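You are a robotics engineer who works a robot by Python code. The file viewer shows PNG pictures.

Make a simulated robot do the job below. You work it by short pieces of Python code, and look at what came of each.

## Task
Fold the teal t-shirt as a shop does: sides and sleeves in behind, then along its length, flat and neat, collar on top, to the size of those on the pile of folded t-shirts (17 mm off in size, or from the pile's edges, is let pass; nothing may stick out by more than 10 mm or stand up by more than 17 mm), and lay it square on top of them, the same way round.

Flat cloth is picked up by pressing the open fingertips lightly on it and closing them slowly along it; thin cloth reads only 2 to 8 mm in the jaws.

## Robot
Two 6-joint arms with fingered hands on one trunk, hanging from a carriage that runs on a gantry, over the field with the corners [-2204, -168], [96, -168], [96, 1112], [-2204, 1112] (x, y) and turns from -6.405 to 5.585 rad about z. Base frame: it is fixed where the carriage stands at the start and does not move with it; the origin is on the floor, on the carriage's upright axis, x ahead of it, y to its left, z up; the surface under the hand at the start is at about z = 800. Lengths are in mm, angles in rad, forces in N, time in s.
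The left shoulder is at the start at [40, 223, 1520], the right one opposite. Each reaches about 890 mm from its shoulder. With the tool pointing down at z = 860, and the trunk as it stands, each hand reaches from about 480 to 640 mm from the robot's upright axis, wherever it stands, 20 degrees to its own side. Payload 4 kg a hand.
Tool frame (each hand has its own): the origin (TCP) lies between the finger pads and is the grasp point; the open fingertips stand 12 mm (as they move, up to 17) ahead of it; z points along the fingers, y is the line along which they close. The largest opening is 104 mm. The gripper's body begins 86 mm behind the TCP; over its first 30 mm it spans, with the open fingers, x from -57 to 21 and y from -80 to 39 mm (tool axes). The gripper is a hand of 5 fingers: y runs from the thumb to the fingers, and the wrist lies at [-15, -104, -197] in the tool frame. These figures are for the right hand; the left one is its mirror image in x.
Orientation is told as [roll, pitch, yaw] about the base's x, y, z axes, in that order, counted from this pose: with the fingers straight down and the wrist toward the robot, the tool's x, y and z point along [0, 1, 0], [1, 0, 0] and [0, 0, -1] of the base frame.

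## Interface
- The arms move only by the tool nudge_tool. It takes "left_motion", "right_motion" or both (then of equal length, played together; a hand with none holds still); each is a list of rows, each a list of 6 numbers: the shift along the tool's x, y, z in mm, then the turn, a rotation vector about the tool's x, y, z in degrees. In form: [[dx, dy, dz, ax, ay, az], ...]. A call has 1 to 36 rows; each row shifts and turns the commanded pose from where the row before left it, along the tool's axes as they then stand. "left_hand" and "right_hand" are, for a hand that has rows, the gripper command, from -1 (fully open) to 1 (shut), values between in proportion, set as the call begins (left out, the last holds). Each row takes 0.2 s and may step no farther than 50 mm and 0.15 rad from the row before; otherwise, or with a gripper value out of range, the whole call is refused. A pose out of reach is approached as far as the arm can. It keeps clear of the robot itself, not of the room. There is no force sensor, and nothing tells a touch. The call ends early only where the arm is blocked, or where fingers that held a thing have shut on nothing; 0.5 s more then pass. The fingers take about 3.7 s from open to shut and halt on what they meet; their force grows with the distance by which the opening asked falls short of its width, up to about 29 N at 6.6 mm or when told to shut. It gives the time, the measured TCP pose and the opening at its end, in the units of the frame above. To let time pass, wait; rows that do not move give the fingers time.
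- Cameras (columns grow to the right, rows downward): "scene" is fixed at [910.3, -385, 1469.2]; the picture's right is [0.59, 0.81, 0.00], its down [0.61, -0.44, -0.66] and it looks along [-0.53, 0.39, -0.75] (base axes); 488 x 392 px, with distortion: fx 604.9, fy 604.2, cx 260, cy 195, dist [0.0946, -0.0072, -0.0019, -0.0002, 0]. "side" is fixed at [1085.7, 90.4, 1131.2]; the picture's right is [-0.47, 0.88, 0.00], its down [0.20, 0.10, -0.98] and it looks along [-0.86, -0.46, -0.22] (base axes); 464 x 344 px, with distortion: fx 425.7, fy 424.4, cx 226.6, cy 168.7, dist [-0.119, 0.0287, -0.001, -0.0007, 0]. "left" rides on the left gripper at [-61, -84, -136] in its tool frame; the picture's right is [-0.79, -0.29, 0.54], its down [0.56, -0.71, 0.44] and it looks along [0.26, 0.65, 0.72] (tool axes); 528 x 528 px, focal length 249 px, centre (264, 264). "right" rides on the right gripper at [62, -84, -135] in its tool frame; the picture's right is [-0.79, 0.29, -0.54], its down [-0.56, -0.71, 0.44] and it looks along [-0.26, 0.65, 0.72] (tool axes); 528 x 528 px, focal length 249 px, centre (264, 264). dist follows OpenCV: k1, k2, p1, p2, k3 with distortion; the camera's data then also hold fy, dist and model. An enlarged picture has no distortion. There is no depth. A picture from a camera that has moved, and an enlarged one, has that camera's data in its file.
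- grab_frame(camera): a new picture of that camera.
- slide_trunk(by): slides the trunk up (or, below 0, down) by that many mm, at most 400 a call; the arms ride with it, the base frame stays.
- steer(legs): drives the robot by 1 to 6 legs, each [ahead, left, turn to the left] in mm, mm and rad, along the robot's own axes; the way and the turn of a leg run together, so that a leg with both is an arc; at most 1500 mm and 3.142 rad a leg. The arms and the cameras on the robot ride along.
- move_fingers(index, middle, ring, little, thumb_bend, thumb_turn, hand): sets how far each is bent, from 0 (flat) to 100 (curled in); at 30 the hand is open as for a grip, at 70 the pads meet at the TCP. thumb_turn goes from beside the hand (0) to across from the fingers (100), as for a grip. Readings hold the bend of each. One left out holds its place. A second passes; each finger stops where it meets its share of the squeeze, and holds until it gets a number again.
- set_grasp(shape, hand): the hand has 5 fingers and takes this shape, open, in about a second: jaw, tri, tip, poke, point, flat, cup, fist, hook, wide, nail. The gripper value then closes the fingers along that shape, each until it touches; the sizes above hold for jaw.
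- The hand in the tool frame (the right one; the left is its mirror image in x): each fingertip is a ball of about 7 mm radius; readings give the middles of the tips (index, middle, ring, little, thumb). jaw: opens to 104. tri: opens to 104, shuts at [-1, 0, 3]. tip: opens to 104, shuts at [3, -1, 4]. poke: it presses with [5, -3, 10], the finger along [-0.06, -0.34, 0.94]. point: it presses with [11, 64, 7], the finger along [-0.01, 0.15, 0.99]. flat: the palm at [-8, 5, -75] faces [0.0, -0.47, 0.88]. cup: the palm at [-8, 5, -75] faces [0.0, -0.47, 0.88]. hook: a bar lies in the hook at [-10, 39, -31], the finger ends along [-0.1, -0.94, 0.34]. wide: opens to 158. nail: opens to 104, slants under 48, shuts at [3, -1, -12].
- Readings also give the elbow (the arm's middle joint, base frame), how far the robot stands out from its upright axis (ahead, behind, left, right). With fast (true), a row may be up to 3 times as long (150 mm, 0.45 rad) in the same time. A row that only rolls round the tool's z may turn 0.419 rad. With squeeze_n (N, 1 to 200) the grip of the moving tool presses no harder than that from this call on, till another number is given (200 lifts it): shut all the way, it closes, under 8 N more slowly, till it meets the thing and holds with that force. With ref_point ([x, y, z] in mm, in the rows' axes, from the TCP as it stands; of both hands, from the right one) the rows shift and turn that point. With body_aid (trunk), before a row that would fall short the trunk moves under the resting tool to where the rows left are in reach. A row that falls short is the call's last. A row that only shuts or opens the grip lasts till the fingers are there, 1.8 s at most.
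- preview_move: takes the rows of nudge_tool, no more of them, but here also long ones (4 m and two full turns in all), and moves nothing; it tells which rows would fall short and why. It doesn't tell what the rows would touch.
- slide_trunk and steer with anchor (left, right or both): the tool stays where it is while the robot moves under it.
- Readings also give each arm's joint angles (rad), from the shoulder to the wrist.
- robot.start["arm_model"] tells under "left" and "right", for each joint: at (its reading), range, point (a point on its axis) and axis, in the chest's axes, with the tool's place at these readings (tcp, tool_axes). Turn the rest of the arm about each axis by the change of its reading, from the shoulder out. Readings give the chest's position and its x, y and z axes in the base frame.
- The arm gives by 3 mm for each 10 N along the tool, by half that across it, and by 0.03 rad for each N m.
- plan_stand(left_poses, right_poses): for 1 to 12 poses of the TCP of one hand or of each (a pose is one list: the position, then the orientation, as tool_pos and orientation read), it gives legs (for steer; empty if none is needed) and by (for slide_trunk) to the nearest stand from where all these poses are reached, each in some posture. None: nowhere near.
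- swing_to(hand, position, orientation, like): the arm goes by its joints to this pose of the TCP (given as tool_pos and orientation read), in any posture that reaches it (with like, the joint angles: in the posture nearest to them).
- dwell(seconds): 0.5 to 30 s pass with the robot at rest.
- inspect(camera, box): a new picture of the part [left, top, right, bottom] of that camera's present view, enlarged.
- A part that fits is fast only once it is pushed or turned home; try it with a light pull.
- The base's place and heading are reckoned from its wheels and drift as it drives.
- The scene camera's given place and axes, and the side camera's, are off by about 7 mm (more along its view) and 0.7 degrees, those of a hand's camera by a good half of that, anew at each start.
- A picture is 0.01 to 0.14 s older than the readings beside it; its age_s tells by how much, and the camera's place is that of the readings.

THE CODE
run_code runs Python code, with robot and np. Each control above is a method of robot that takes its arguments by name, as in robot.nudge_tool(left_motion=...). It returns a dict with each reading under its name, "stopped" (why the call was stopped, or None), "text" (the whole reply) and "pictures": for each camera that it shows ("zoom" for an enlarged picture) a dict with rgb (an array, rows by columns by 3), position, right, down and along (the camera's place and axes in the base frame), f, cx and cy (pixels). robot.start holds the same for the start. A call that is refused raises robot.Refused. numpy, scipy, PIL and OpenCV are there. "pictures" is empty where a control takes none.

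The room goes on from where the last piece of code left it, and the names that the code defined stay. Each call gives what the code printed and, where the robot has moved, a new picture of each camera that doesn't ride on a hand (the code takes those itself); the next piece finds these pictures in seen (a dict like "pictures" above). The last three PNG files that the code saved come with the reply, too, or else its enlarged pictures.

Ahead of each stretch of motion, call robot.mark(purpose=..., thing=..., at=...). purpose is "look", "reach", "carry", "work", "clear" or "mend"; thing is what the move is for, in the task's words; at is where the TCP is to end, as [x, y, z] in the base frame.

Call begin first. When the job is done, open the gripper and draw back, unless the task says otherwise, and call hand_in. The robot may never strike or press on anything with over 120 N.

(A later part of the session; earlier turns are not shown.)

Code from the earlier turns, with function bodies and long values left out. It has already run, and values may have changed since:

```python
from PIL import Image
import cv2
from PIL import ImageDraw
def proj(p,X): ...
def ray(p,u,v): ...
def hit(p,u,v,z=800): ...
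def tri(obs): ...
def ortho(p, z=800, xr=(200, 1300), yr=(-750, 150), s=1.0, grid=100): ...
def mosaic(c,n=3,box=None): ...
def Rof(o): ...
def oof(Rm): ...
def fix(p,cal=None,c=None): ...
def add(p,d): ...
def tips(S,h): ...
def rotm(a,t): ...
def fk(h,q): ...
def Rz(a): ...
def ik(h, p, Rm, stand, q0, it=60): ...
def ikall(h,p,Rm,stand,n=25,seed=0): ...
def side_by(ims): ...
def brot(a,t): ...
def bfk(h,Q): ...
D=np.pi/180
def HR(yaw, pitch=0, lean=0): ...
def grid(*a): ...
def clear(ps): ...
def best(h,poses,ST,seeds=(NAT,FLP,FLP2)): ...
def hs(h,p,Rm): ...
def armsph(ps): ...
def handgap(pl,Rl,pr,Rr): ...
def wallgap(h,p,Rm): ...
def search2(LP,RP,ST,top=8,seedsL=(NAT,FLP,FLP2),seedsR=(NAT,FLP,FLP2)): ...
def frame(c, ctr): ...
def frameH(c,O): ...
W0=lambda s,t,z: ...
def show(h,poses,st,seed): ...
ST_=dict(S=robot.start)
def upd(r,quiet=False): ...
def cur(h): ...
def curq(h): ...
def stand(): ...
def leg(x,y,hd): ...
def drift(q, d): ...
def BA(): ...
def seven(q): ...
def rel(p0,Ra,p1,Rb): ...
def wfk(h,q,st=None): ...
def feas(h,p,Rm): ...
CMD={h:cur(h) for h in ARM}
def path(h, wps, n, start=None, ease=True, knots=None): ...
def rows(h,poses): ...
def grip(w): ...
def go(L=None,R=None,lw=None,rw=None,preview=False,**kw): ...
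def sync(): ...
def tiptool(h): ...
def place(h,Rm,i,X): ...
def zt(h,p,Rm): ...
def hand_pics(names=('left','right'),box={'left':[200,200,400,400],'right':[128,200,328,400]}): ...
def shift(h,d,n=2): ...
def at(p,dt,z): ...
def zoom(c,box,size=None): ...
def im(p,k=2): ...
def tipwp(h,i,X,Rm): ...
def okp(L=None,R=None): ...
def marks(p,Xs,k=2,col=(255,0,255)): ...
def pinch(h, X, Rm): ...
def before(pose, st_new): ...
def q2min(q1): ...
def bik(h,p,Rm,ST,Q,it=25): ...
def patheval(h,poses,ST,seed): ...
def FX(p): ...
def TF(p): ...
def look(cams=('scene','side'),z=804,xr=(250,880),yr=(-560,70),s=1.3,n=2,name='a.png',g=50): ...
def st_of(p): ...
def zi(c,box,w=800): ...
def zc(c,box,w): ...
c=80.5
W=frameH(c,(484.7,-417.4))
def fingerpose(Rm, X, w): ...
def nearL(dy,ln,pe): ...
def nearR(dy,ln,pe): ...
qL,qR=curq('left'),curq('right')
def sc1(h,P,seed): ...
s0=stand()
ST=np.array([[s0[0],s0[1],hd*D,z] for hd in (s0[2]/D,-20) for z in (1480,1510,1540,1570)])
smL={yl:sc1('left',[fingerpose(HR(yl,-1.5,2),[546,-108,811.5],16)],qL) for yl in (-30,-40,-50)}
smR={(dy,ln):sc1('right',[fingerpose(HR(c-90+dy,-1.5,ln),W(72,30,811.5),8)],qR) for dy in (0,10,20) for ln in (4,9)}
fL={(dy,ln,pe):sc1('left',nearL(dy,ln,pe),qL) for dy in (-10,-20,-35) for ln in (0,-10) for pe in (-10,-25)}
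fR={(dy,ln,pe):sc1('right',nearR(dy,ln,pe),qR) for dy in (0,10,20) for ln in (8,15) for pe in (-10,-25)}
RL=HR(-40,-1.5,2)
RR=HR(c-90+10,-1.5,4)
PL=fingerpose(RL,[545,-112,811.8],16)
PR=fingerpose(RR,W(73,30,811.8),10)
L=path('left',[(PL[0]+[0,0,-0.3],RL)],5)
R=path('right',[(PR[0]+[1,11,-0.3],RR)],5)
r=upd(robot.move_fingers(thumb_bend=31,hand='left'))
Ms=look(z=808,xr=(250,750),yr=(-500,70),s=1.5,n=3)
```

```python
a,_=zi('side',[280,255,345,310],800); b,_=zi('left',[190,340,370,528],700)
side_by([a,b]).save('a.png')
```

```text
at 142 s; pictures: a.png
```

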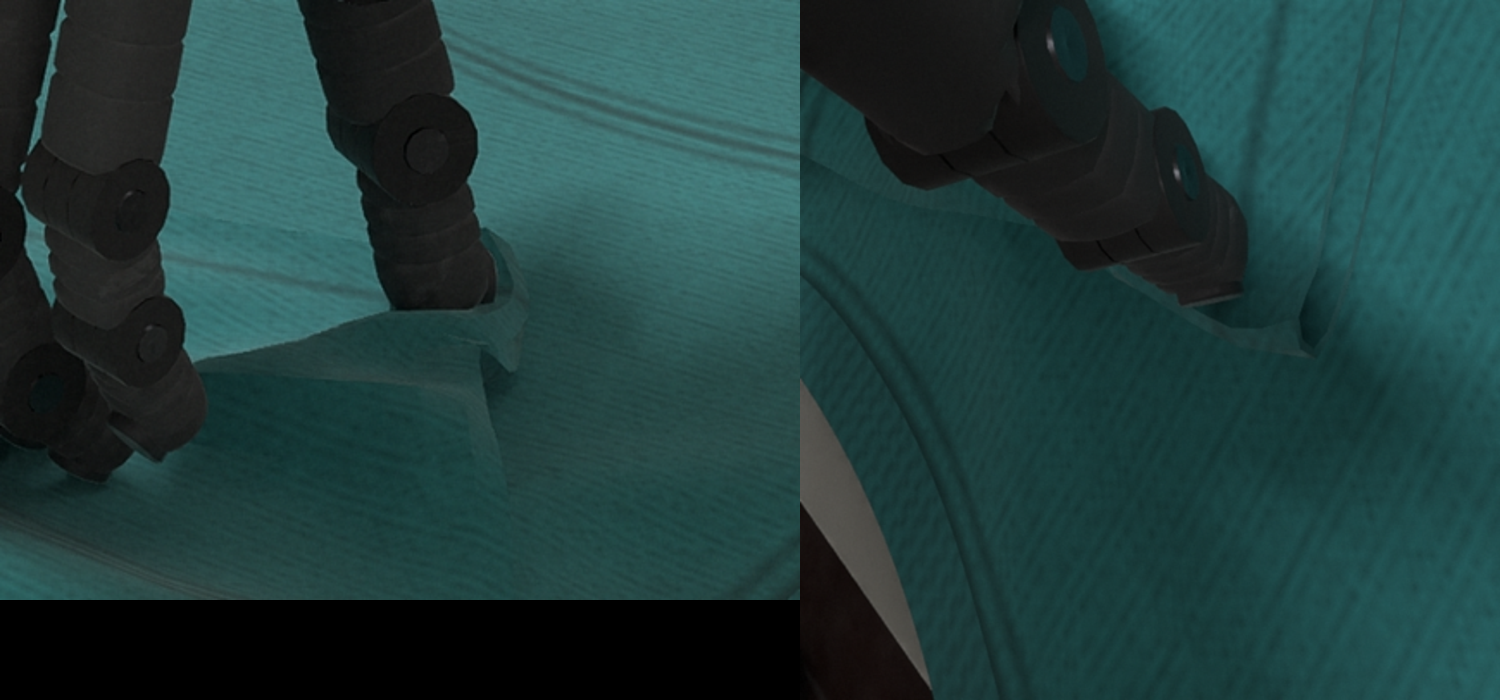

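```python
sc=TF(Ms['scene']); sd=TF(Ms['side'])
for n,a,b in [('near hem',(11,788),(592,655)),('near cuff',(465,548),(912,712)),('near tip',(572,434),(1052,722))]:
    X,r=tri([(sc,*a),(sd,*b)]); print(n,X.round(1),st_of(X),r,st_of(hit(sc,*a,803)))
th=tips(ST_['S'],'left')[4]; d=np.array([np.cos(128*D),np.sin(128*D),0])
R1=HR(-40,3.5,2)
L=path('left',[tipwp('left',4,np.r_[th[:2],814.3]+6*d,R1),tipwp('left',4,np.r_[th[:2],814]+24*d,R1),tipwp('left',4,np.r_[th[:2],822]+34*d,R1),tipwp('left',4,np.r_[th[:2],845]+42*d,R1)],9)
if okp(L):
    robot.mark(purpose='work',thing='teal t-shirt: smooth the far sleeve tip',at=list(L[-1][0]))
    go(L)
a,_=zi('side',[240,250,340,325],900); b,_=zi('left',[200,200,450,450],700)
side_by([a,b]).save('a.png')
```

```text
near hem [ 340.8 -373.5  813.8] [-149.2   19.5  813.8] [0.8 0.8] [-157.6   17.7  803. ]
near cuff [ 328.6 -137.6  810.5] [-200.1  250.2  810.5] [1.6 1.6] [-205.3  250.7  803. ]
near tip [291.8 -53.1 808.8] [-250.4  327.5  808.8] [1.6 1.6] [-258.2  330.7  803. ]
t 144.2 stopped None base [87.7, -162.4, -0.233] chest [91.5, -162.2, 1509.2] hd -13.21
  left [507.0, -69.8, 850.1] [  2.1  -3.4 -39.8] w 59.5 q [-0.22 -0.1   1.55  0.32 -0.71 -0.7 ]
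  right [550.4, -389.6, 816.5] [4.1 1.1 0.6] w 54.4 q [ 0.23  0.    0.78 -2.66  0.45  2.55]
   left meas-cmd [-0.1 -0.1 -0.1] [0.2 0.  0.2] tips [[515.4, -84.6, 846.5], [524.9, -71.5, 847.0], [535.6, -58.4, 851.7], [467.4, -28.3, 844.9]]
at 144 s; pictures: scene, side, a.png
```

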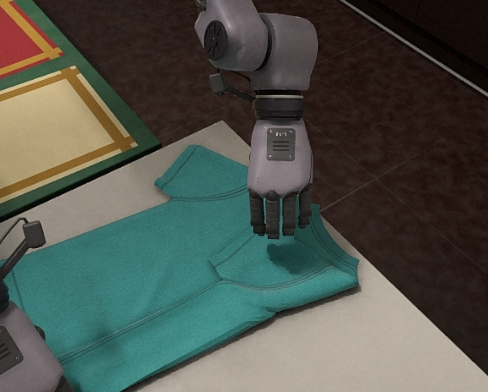

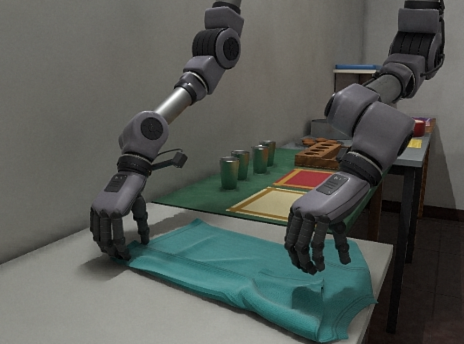

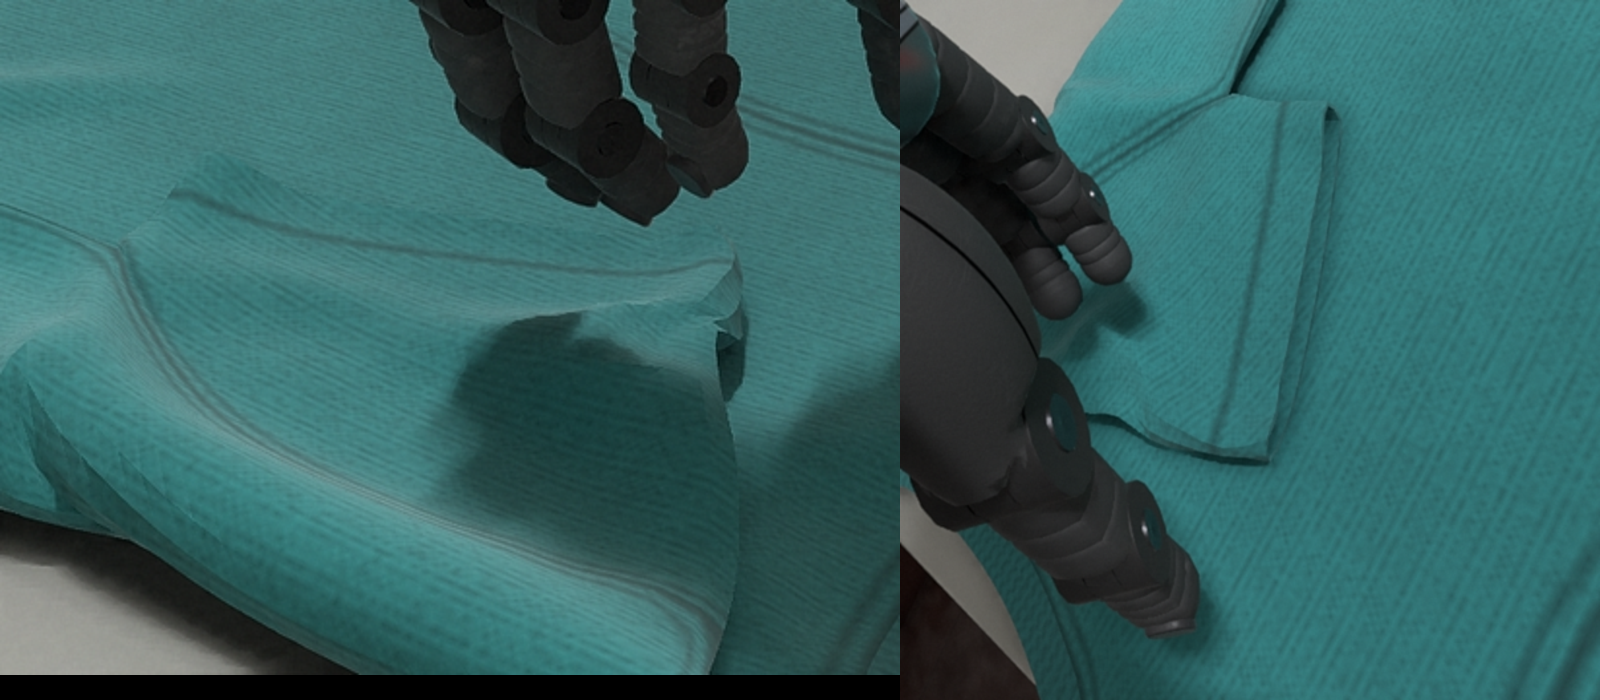

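```python
def orthoW(p,z=804,sr=(-290,120),tr=(-40,480),k=1.6,g=50,lines=(-88,88)):
    ss=np.arange(sr[1],sr[0],-1/k); ts=np.arange(tr[1],tr[0],-1/k)
    T,S_=np.meshgrid(ts,ss); O=W(0,0,z); es=W(1,0,z)-O; et=W(0,1,z)-O
    uv=proj(p,O+S_[...,None]*es+T[...,None]*et).astype(np.float32)
    I=Image.fromarray(cv2.remap(np.ascontiguousarray(p['rgb']),uv[...,0]-0.5,uv[...,1]-0.5,cv2.INTER_CUBIC)); d=ImageDraw.Draw(I,'RGBA')
    for s in range(int(np.ceil(sr[0]/g)*g),int(sr[1])+1,g):
        r=(sr[1]-s)*k; d.line([(0,r),(I.width,r)],fill=(255,255,0,70)); d.text((2,r+1),str(s),fill=(255,255,0,255))
    for t in range(int(np.ceil(tr[0]/g)*g),int(tr[1])+1,g):
        q=(tr[1]-t)*k; d.line([(q,0),(q,I.height)],fill=(255,255,0,70)); d.text((q+2,2),str(t),fill=(255,255,0,255))
    for s in lines:
        r=(sr[1]-s)*k; d.line([(0,r),(I.width,r)],fill=(255,0,0,130))
    return I
def lookW(z=805,n=3,name='a.png',cams=('scene','side'),**kw):
    Ms={c_:mosaic(c_,n) for c_ in cams}
    side_by([orthoW(TF(Ms[c_]),z,**kw) for c_ in cams]).save(name); return Ms
Ms=lookW(z=804)
orthoW(TF(Ms['scene']),804,(-290,-130),(220,440),5,10).save('b.png')
```

```text
at 144 s; pictures: a.png, b.png
```

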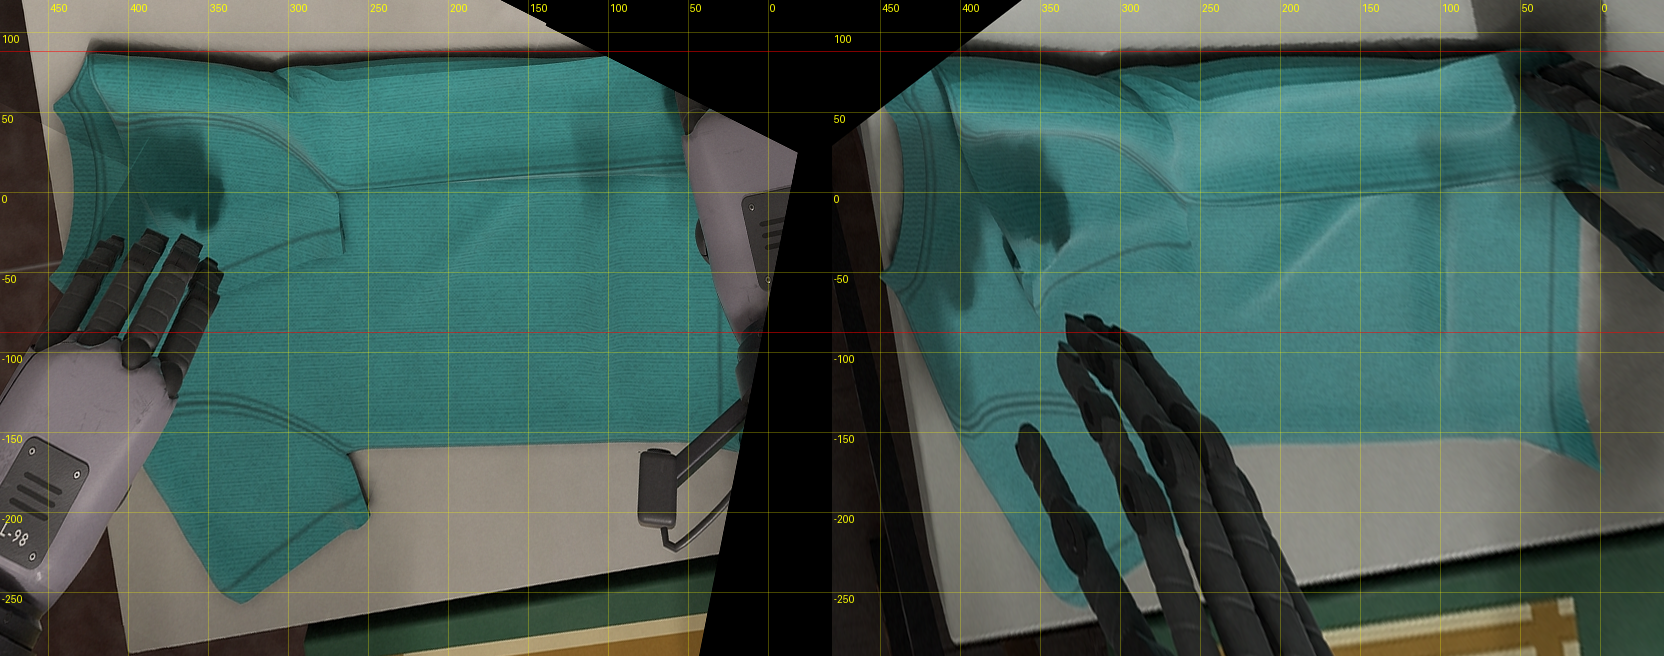

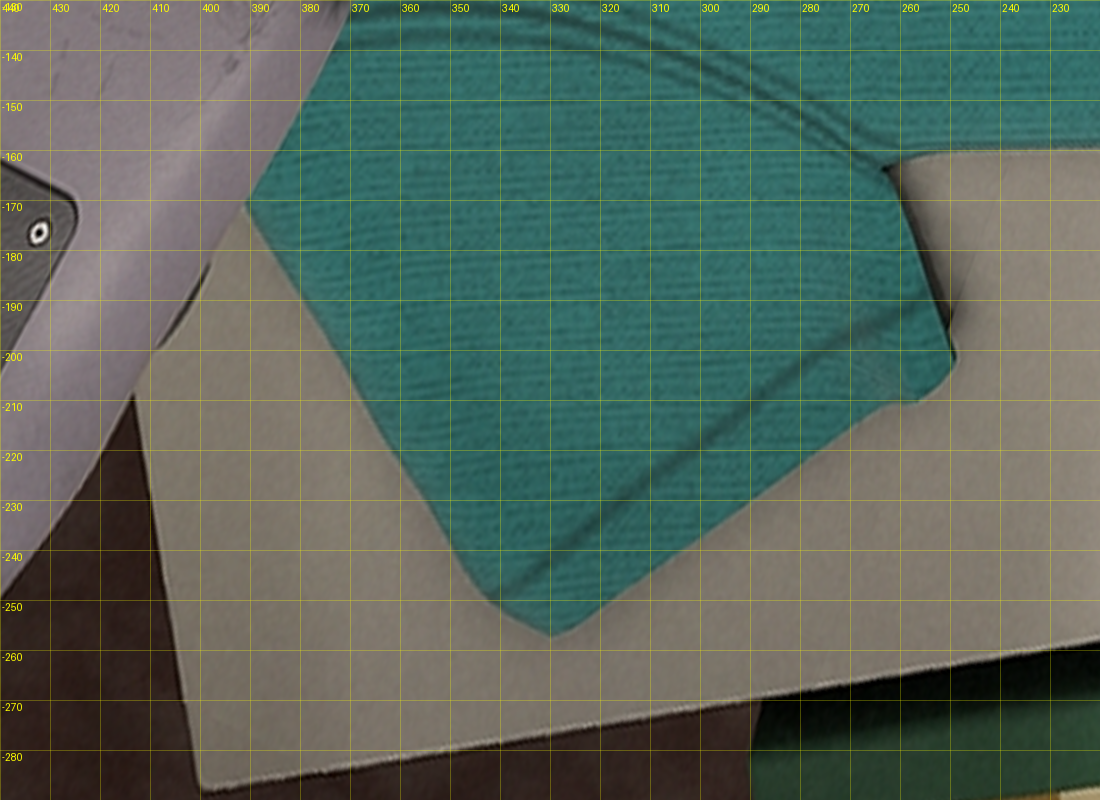

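```python
ST=np.array([stand(),stand()*[1,1,0,1]+[0,0,-20*D,0],stand()*[1,1,0,1]+[0,0,-27*D,0]]); qL,qR=curq('left'),curq('right')
print('left start')
for ln in (0,-10,-20):
    print(ln,{dy:patheval('left',[(W(-228,320,813),HR(c-90+dy,3,ln))],ST,qL)['score'].round(1).tolist() for dy in (-35,-20,-10,0,15,30)})
print('left end')
for pe in (-5,-25):
  for ln in (0,-10,-20):
    print(pe,ln,{dy:patheval('left',[(W(45,325,826),HR(c-90+dy,pe,ln))],ST,qL)['score'].round(1).tolist() for dy in (-35,-20,-10,0,15)})
print('right start')
for ln in (5,10,15):
    print(ln,{dy:patheval('right',[(W(-140,32,813),HR(c-90+dy,3,ln))],ST,qR)['score'].round(1).tolist() for dy in (-10,0,10,20,30)})
print('right end')
for pe in (-5,-25):
  for ln in (5,15,25):
    print(pe,ln,{dy:patheval('right',[(W(-35,32,824),HR(c-90+dy,pe,ln))],ST,qR)['score'].round(1).tolist() for dy in (-20,-10,0,10,20)})
```

```text
left start
0 {-35: [0.4, 0.6, 0.8], -20: [-0.5, -0.3, -0.2], -10: [-1.1, -1.0, -1.0], 0: [0.3, -1.0, 0.8], 15: [-0.4, -0.2, -0.0], 30: [-1.1, -1.0, -0.8]}
-10 {-35: [1.3, 1.7, 1.7], -20: [0.6, 0.8, 1.0], -10: [0.0, 0.2, 0.2], 0: [-0.6, -0.4, -1.0], 15: [-1.0, -1.0, -1.0], 30: [-0.2, -0.0, 0.0]}
-20 {-35: [2.2, 2.0, 1.7], -20: [1.7, 1.6, 1.3], -10: [1.2, 1.4, 1.0], 0: [0.6, 0.7, 0.7], 15: [-0.6, -1.0, -1.0], 30: [-1.0, -1.0, -1.0]}
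left end
-5 0 {-35: [0.8, 1.7, 2.4], -20: [0.4, 1.2, 2.1], -10: [0.1, 0.9, 1.8], 0: [-0.1, 0.6, 1.5], 15: [-0.4, 0.3, 1.1]}
-5 -10 {-35: [1.5, 2.3, 2.5], -20: [1.1, 2.0, 2.4], -10: [0.8, 1.6, 2.3], 0: [0.4, 1.3, 2.1], 15: [0.0, 0.8, 1.6]}
-5 -20 {-35: [2.1, 2.3, 2.3], -20: [1.8, 2.3, 2.2], -10: [1.5, 2.2, 2.1], 0: [1.2, 2.0, 2.1], 15: [0.6, 1.3, 1.8]}
-25 0 {-35: [0.7, 1.2, 2.0], -20: [0.6, 1.2, 2.0], -10: [0.6, 1.1, 2.0], 0: [0.5, 1.0, 1.9], 15: [0.4, 0.9, 1.8]}
-25 -10 {-35: [1.4, 1.9, 2.4], -20: [1.4, 1.9, 2.4], -10: [1.2, 1.7, 2.4], 0: [1.0, 1.6, 2.3], 15: [0.7, 1.4, 2.2]}
-25 -20 {-35: [0.9, 1.9, 2.4], -20: [1.8, 2.2, 2.7], -10: [1.7, 2.2, 2.7], 0: [1.6, 2.2, 2.7], 15: [1.1, 2.0, 2.5]}
right start
5 {-10: [-1.0, -1.0, -1.0], 0: [0.7, 0.9, 0.9], 10: [0.8, 1.0, 1.1], 20: [1.1, 1.3, 1.3], 30: [1.5, 1.7, 1.5]}
10 {-10: [-1.0, 0.8, 0.8], 0: [0.6, 0.8, 1.0], 10: [0.9, 1.1, 1.3], 20: [1.3, 1.5, 1.6], 30: [1.6, 1.8, 1.7]}
15 {-10: [0.4, 0.6, 0.8], 0: [0.7, 0.9, 1.1], 10: [1.1, 1.3, 1.5], 20: [1.5, 1.7, 1.8], 30: [1.5, 1.5, 1.5]}
right end
-5 5 {-20: [-1.0, -1.0, -1.0], -10: [-1.0, -1.0, -1.0], 0: [-1.0, -1.0, -1.0], 10: [0.5, 0.4, 0.2], 20: [1.3, 1.0, 0.8]}
-5 15 {-20: [-1.0, -1.0, -1.0], -10: [-1.0, 0.1, 0.3], 0: [1.0, 1.2, 0.9], 10: [1.7, 1.8, 1.1], 20: [1.7, 1.7, 1.2]}
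-5 25 {-20: [-1.0, 0.0, 0.7], -10: [1.0, 1.3, 1.1], 0: [1.4, 1.5, 1.3], 10: [1.1, 1.1, 1.1], 20: [0.6, 0.6, 0.6]}
-25 5 {-20: [-1.0, -1.0, -1.0], -10: [-1.0, -1.0, -1.0], 0: [-1.0, -1.0, -1.0], 10: [-1.0, -1.0, -1.0], 20: [-1.0, -1.0, -1.0]}
-25 15 {-20: [-1.0, -1.0, -1.0], -10: [-1.0, -1.0, -1.0], 0: [-1.0, -1.0, -1.0], 10: [0.5, 0.1, -1.0], 20: [0.6, 0.1, -1.0]}
-25 25 {-20: [-1.0, -1.0, -1.0], -10: [-1.0, -1.0, 0.0], 0: [0.2, 0.5, 0.8], 10: [1.1, 1.1, 0.9], 20: [1.0, 1.0, 0.7]}
at 144 s; pictures: none, as the robot has not moved
```

```python
def thumbpose(Rm,X,w):
    # TCP so that the thumb tip centre is at X at opening w
    return (np.asarray(X,float)-Rm@np.array([0,-(w/2+8),2.8]),Rm)
RL=HR(c-90-20,4,-10); RR=HR(c-90+5,3,8)
GL=thumbpose(RL,W(-257,345,808),27); GR=thumbpose(RR,W(-166,40,808),27)
pl,Rl=CMD['left']; pr,Rr=CMD['right']
L=path('left',[(pl+[-30,0,8],Rl),(GL[0]+[50,-5,45],RL),(GL[0]+[0,0,26],RL)],13)
R=[(pr+[0,0,11],Rr),(pr+[-3,0,26],Rr)]
R+=path('right',[(pr+[-40,2,44],Rr),(GR[0]+[45,-5,50],RR),(GR[0]+[0,0,32],RR)],11,start=R[-1])
if okp(L+[GL],R+[GR]):
    robot.mark(purpose='reach',thing='teal t-shirt: near sleeve and near hem corner',at=list(GL[0]))
    go(L,R,lw=27,rw=27)
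side_by(hand_pics(box={'left':[180,200,400,420],'right':[128,200,348,420]})).save('d.png')
Ms=lookW(z=804)
Image.fromarray(Ms['side']['rgb']).crop((150,550,1250,1032)).save('c.png')
```

```text
t 147.3 stopped None base [87.7, -162.4, -0.233] chest [91.5, -162.2, 1509.2] hd -13.21
  left [306.9, -45.1, 839.0] [-10.2  -4.  -29.5] w 27.5 q [-0.7  -0.09  1.79  0.63 -0.54 -0.76]
  right [348.2, -352.8, 844.1] [ 8.2 -2.9 -4.6] w 26.2 q [-0.44  0.04  1.48 -2.54  0.41  2.59]
   left meas-cmd [-0.  -0.3  0.7] [-0.2  0.1 -0. ] tips [[320.7, -61.3, 837.5], [330.0, -48.4, 834.9], [339.2, -31.8, 835.8], [287.9, -34.9, 834.5]]
   right meas-cmd [-0.6 -0.2  0.2] [ 0.2  0.1 -0.1] tips [[369.0, -346.6, 841.7], [368.6, -363.6, 839.6], [367.3, -381.7, 840.4], [327.8, -351.0, 839.9]]
at 147 s; pictures: scene, side, d.png, a.png, c.png
```

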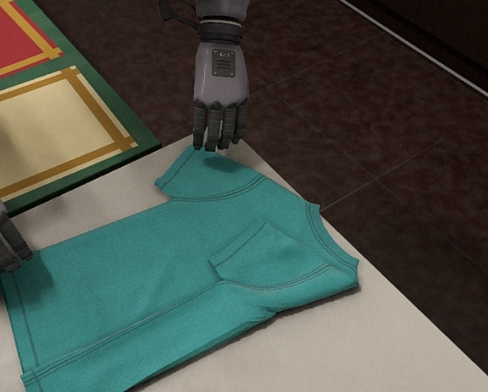

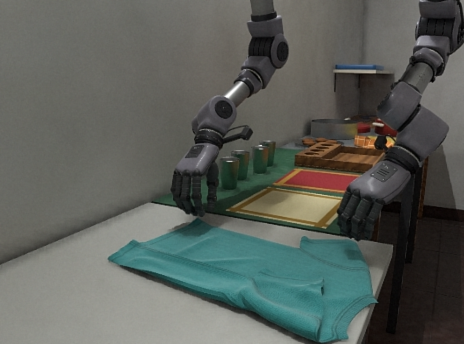

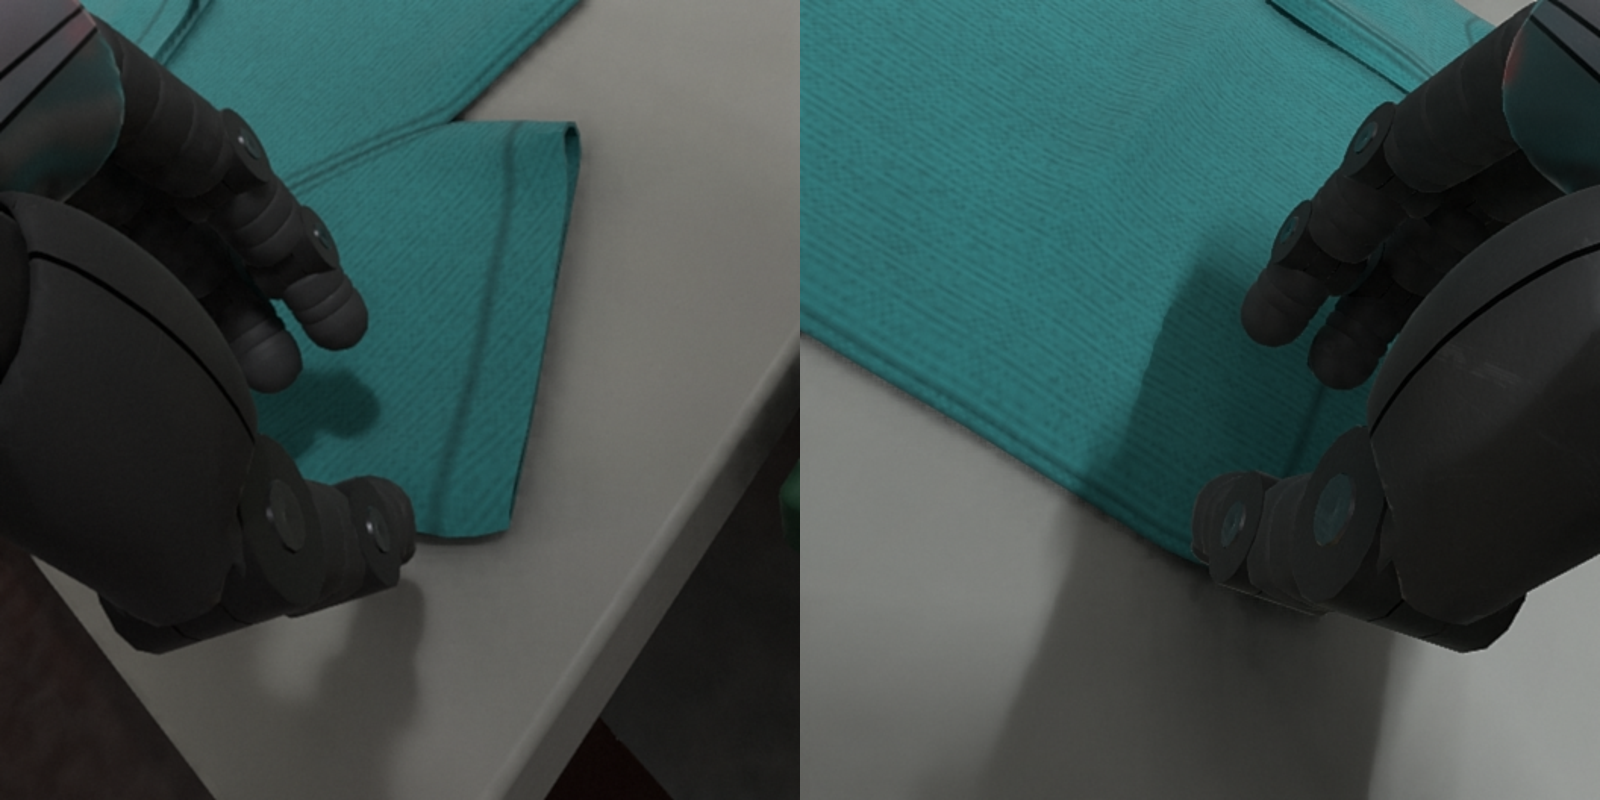

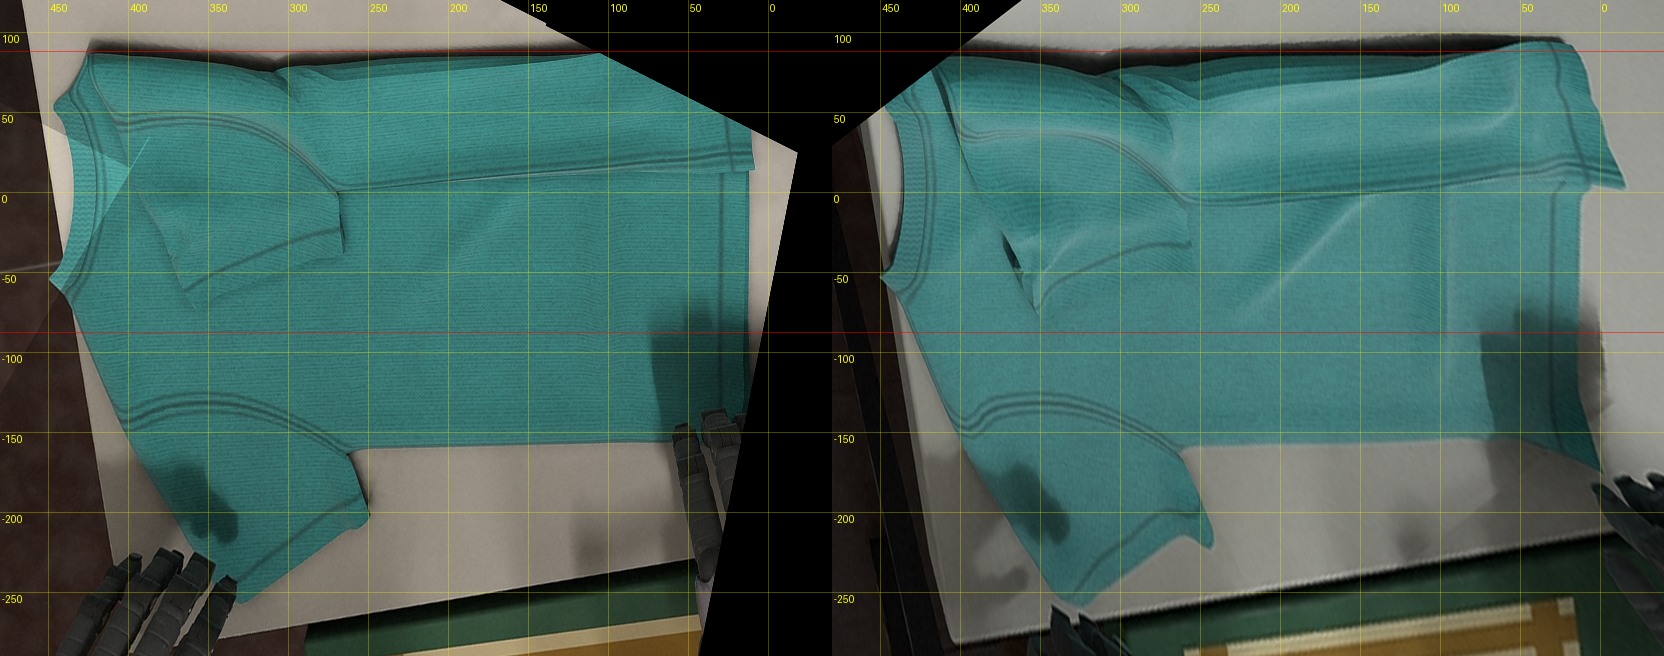

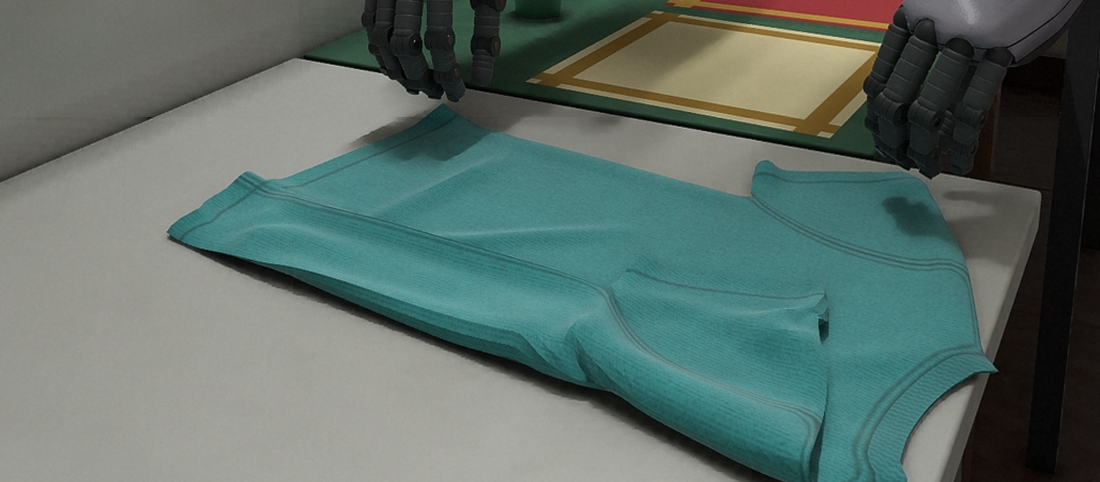

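```python
def hp(h): return dict(robot.grab_frame(camera=h)['pictures'][h],cam=h)
pl_=zoom('left',[180,220,440,480]); pr_=zoom('right',[88,220,348,480])
a=orthoW(TF(pl_),804,(-290,-170),(270,390),6,10); b=orthoW(TF(pr_),804,(-200,-80),(-10,110),6,10)
def mk(I,sr1,tr1,k,pts):
    d=ImageDraw.Draw(I)
    for s,t in pts:
        x=(tr1-t)*k; y=(sr1-s)*k; d.ellipse([x-7*k,y-7*k,x+7*k,y+7*k],outline=(255,0,0))
S=ST_['S']
mk(a,-170,390,6,[st_of(p)[:2] for p in tips(S,'left')[[0,1,2,4]]]); mk(b,-80,110,6,[st_of(p)[:2] for p in tips(S,'right')[[0,1,2,4]]])
side_by([a,b]).save('a.png')
```

```text
at 147 s; pictures: a.png
```

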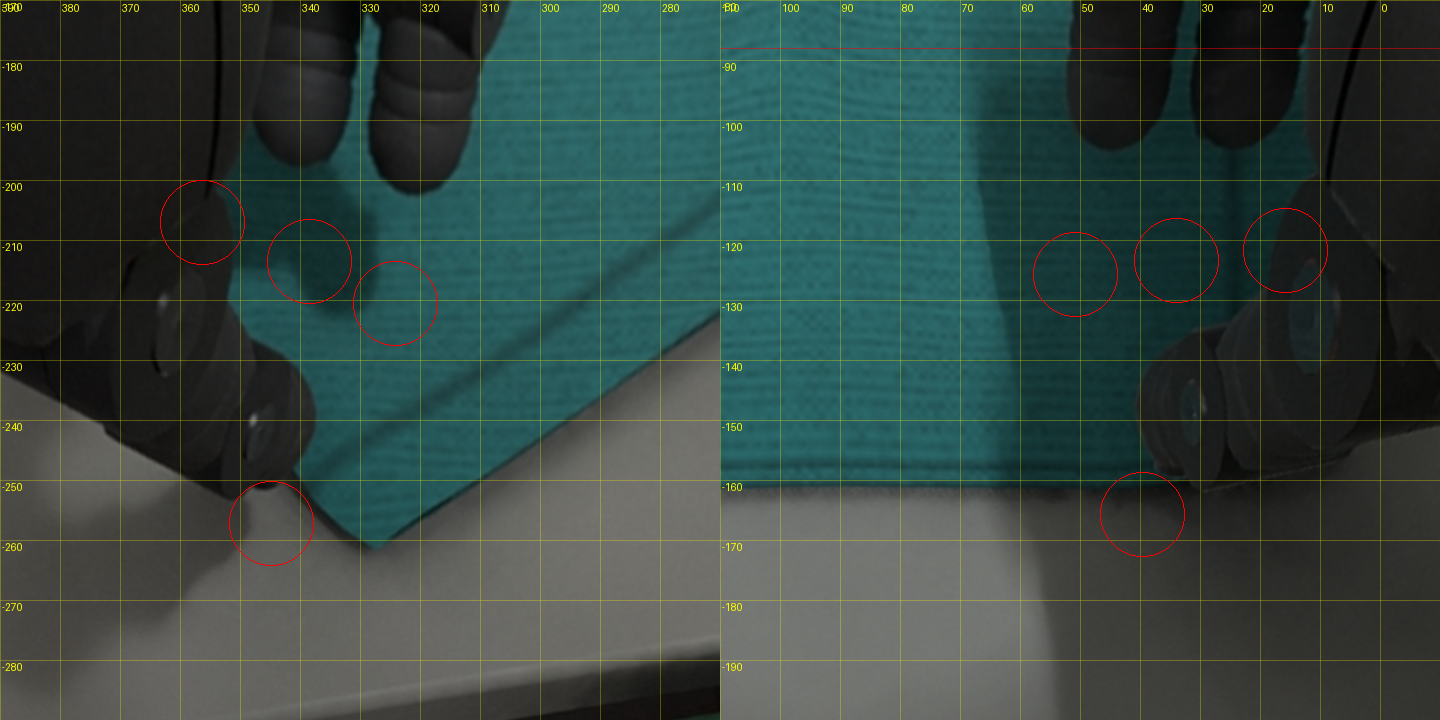

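```python
GL=thumbpose(RL,W(-258,343,807.8),27); GR=thumbpose(RR,W(-169,40,807.8),27)
L=path('left',[GL],5); R=path('right',[GR],5)
go(L,R)
uL=RL[:,1]*[1,1,0]; uR=RR[:,1]*[1,1,0]
f=[0.1,0.3,0.5,0.7,0.9,1,1,1,1]
L=[(GL[0]+12*k*uL,RL) for k in f]; R=[(GR[0]+12*k*uR,RR) for k in f]
go(L,R,lw=0,rw=0)
side_by(hand_pics(box={'left':[200,230,380,410],'right':[148,230,328,410]})).save('d.png')
a,_=zi('side',[165,200,235,245],800); b,_=zi('side',[320,210,400,260],830); side_by([a,b]).save('a.png')
```

```text
t 148.8 stopped None base [87.7, -162.3, -0.233] chest [91.5, -162.2, 1509.5] hd -13.21
  left [306.2, -47.4, 813.6] [-10.2  -4.  -29.5] w 27.5 q [-0.65 -0.08  1.69  0.69 -0.49 -0.83]
  right [346.5, -352.1, 813.9] [ 8.2 -3.  -4.7] w 26.2 q [-0.4   0.02  1.31 -2.35  0.31  2.36]
   left meas-cmd [ 0.6 -0.8  1.5] [-0.2  0.1 -0. ] tips [[320.0, -63.6, 812.1], [329.3, -50.7, 809.5], [338.5, -34.1, 810.4], [286.8, -37.2, 809.6]]
   right meas-cmd [0.7 0.  2.2] [ 0.2  0.  -0.2] tips [[367.3, -345.9, 811.5], [365.6, -363.4, 810.3], [365.5, -381.1, 810.3], [326.1, -350.3, 809.7]]
t 151.0 stopped None base [87.7, -162.4, -0.233] chest [91.7, -162.2, 1509.3] hd -13.21
  left [317.6, -53.2, 814.4] [-10.1  -4.1 -29.5] w 0.0 q [-0.63 -0.09  1.68  0.66 -0.5  -0.81]
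  right [359.9, -353.1, 814.5] [ 8.2 -3.1 -4.7] w 0.0 q [-0.37  0.02  1.3  -2.39  0.32  2.4 ]
   left meas-cmd [ 1.6 -0.7  2.3] [-0.1 -0.1 -0. ] tips [[316.9, -59.5, 811.8], [324.1, -46.1, 808.9], [330.6, -31.2, 810.3], [316.5, -50.5, 810.8]]
   right meas-cmd [ 2.1 -0.   2.8] [ 0.2 -0.1 -0.2] tips [[363.2, -347.2, 811.7], [363.7, -363.8, 810.5], [357.7, -379.0, 810.0], [350.8, -354.1, 809.7]]
at 152 s; pictures: scene, side, d.png, a.png
```

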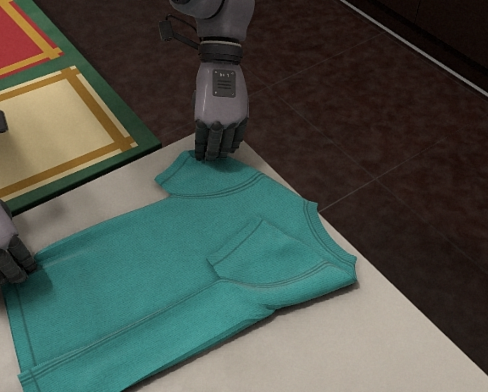

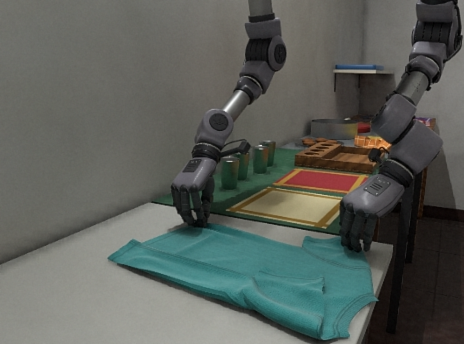

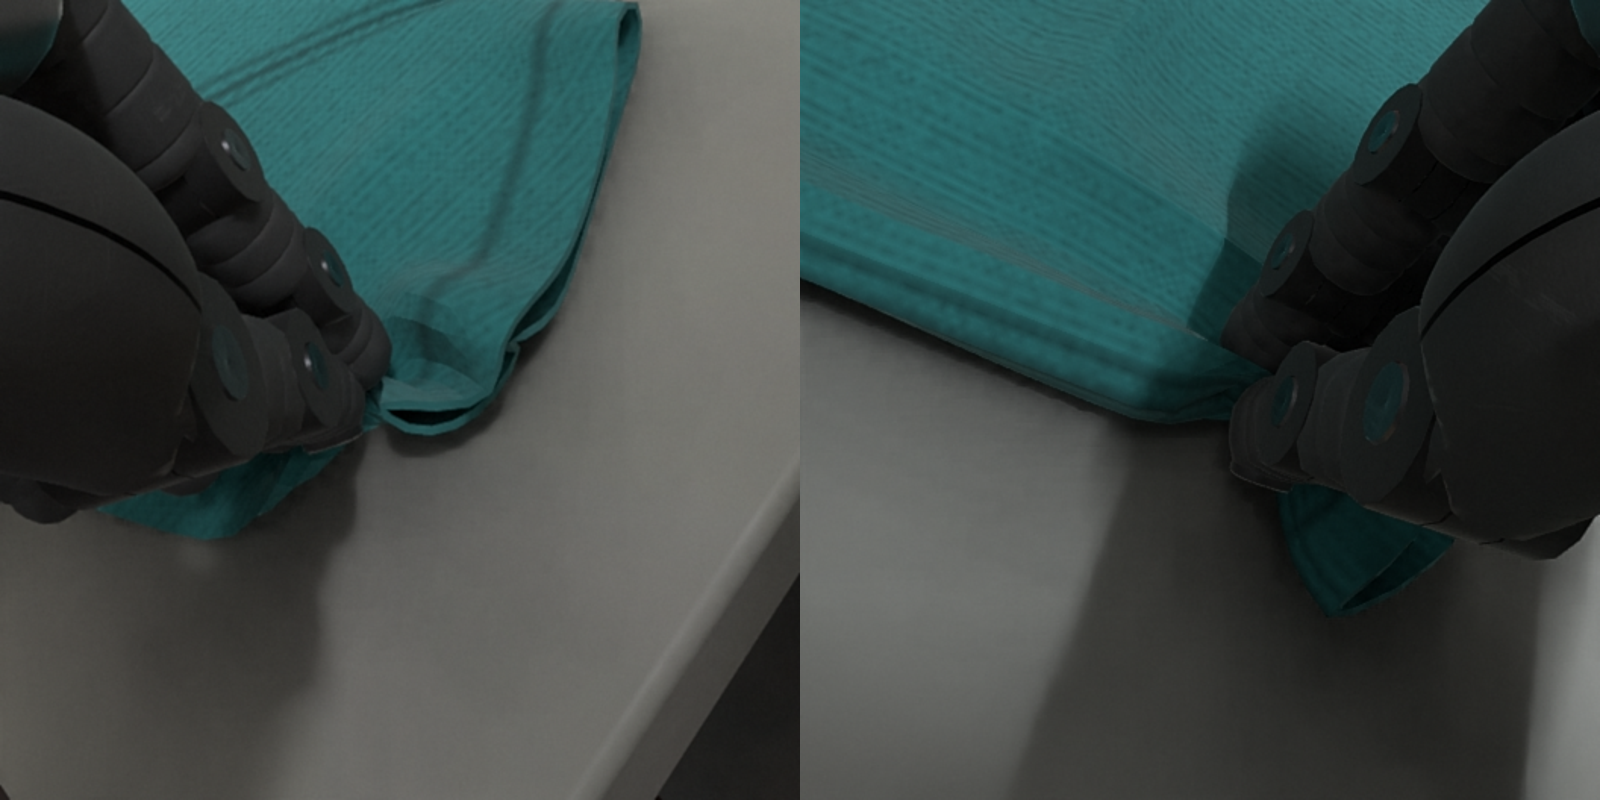

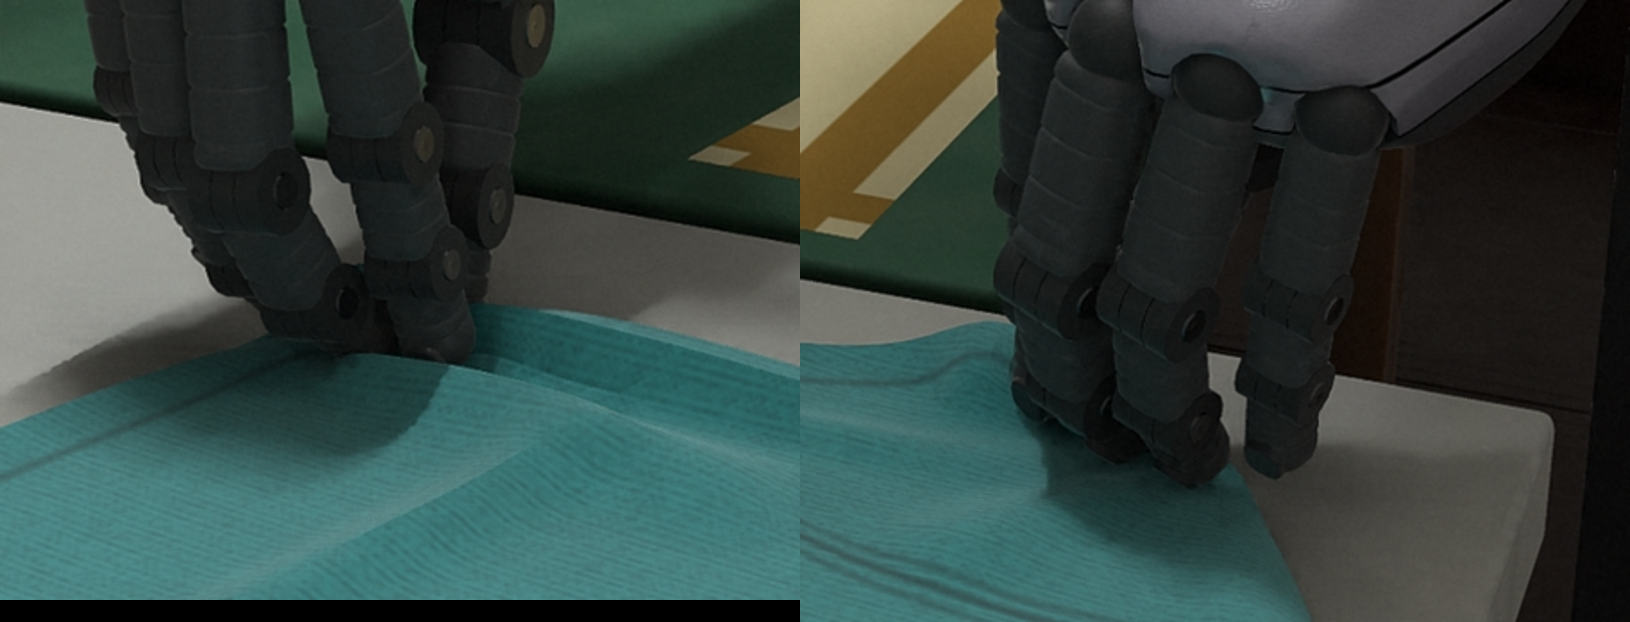

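```python
def arc(sm,t,zf,k,a_end,n,zk=1.0,s0=-85):
    r=s0-sm; out=[]
    u=np.arange(1,n+1)/n; u=0.55*u+0.45*(3*u**2-2*u**3)
    for a in u*a_end*D:
        out.append((s0-r*np.cos(a)*(1-k*np.sin(a)**2),t,zf+zk*r*np.sin(a)+6*(a/np.pi)))
    return out,u
sl=st_of(CMD['left'][0]); sr=st_of(CMD['right'][0]); print(sl,sr)
n=22
aL,u=arc(sl[0],sl[1],814,0.04,168,n,0.86); aR,_=arc(sr[0],sr[1]+1,815,0.0,160,n,0.92)
L=[(W(*p),HR(c-90-20+26*k,4-8*k,-10-8*k)) for p,k in zip(aL,u)]
R=[(W(p[0]-5*k,p[1],p[2]),HR(c-90+5-3*k,3-6*k,8+7*k)) for p,k in zip(aR,u)]
print([round(float(np.linalg.norm(a[0]-b[0]))) for a,b in zip(L,R)], np.linalg.norm(CMD['left'][0]-CMD['right'][0]))
print(st_of(L[-1][0]),st_of(R[-1][0]))
if okp(L,R):
    robot.mark(purpose='work',thing='teal t-shirt: fold the near side and sleeve onto its back',at=list(L[-1][0]))
    go(L,R)
Ms=lookW(z=806)
Image.fromarray(Ms['side']['rgb']).crop((150,550,1250,1032)).save('c.png')
side_by(hand_pics(box={'left':[160,130,440,410],'right':[88,130,368,410]})).save('d.png')
```

```text
[-226.6  332.1  812.1] [-135.8   42.5  811.7]
[302, 302, 302, 301, 301, 300, 299, 299, 298, 298, 298, 298, 299, 299, 300, 300, 301, 302, 303, 303, 304, 304] 303.48843584796515
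[ 53.3 332.1 844.9] [-42.3  43.5 836.3]
t 156.6 stopped None base [87.7, -162.4, -0.233] chest [91.4, -162.2, 1509.2] hd -13.21
  left [591.8, -98.4, 845.7] [-18.    3.9  -3.5] w 0.0 q [ 0.04 -0.1   1.22  0.11 -0.65  0.19]
  right [450.1, -367.5, 836.8] [14.9  3.  -7.7] w 0.0 q [-0.12  0.05  1.23 -2.58  0.59  2.77]
   left meas-cmd [-0.2  0.2  0.8] [ 0.  -0.1  0. ] tips [[596.9, -106.0, 844.3], [595.6, -90.5, 838.4], [596.3, -74.4, 837.4], [586.4, -97.4, 843.2]]
   right meas-cmd [-0.1  0.   0.5] [-0.1 -0.  -0.2] tips [[453.2, -361.7, 833.8], [453.9, -376.5, 828.4], [450.6, -393.1, 830.2], [446.1, -371.8, 837.0]]
at 157 s; pictures: scene, side, a.png, c.png, d.png
```

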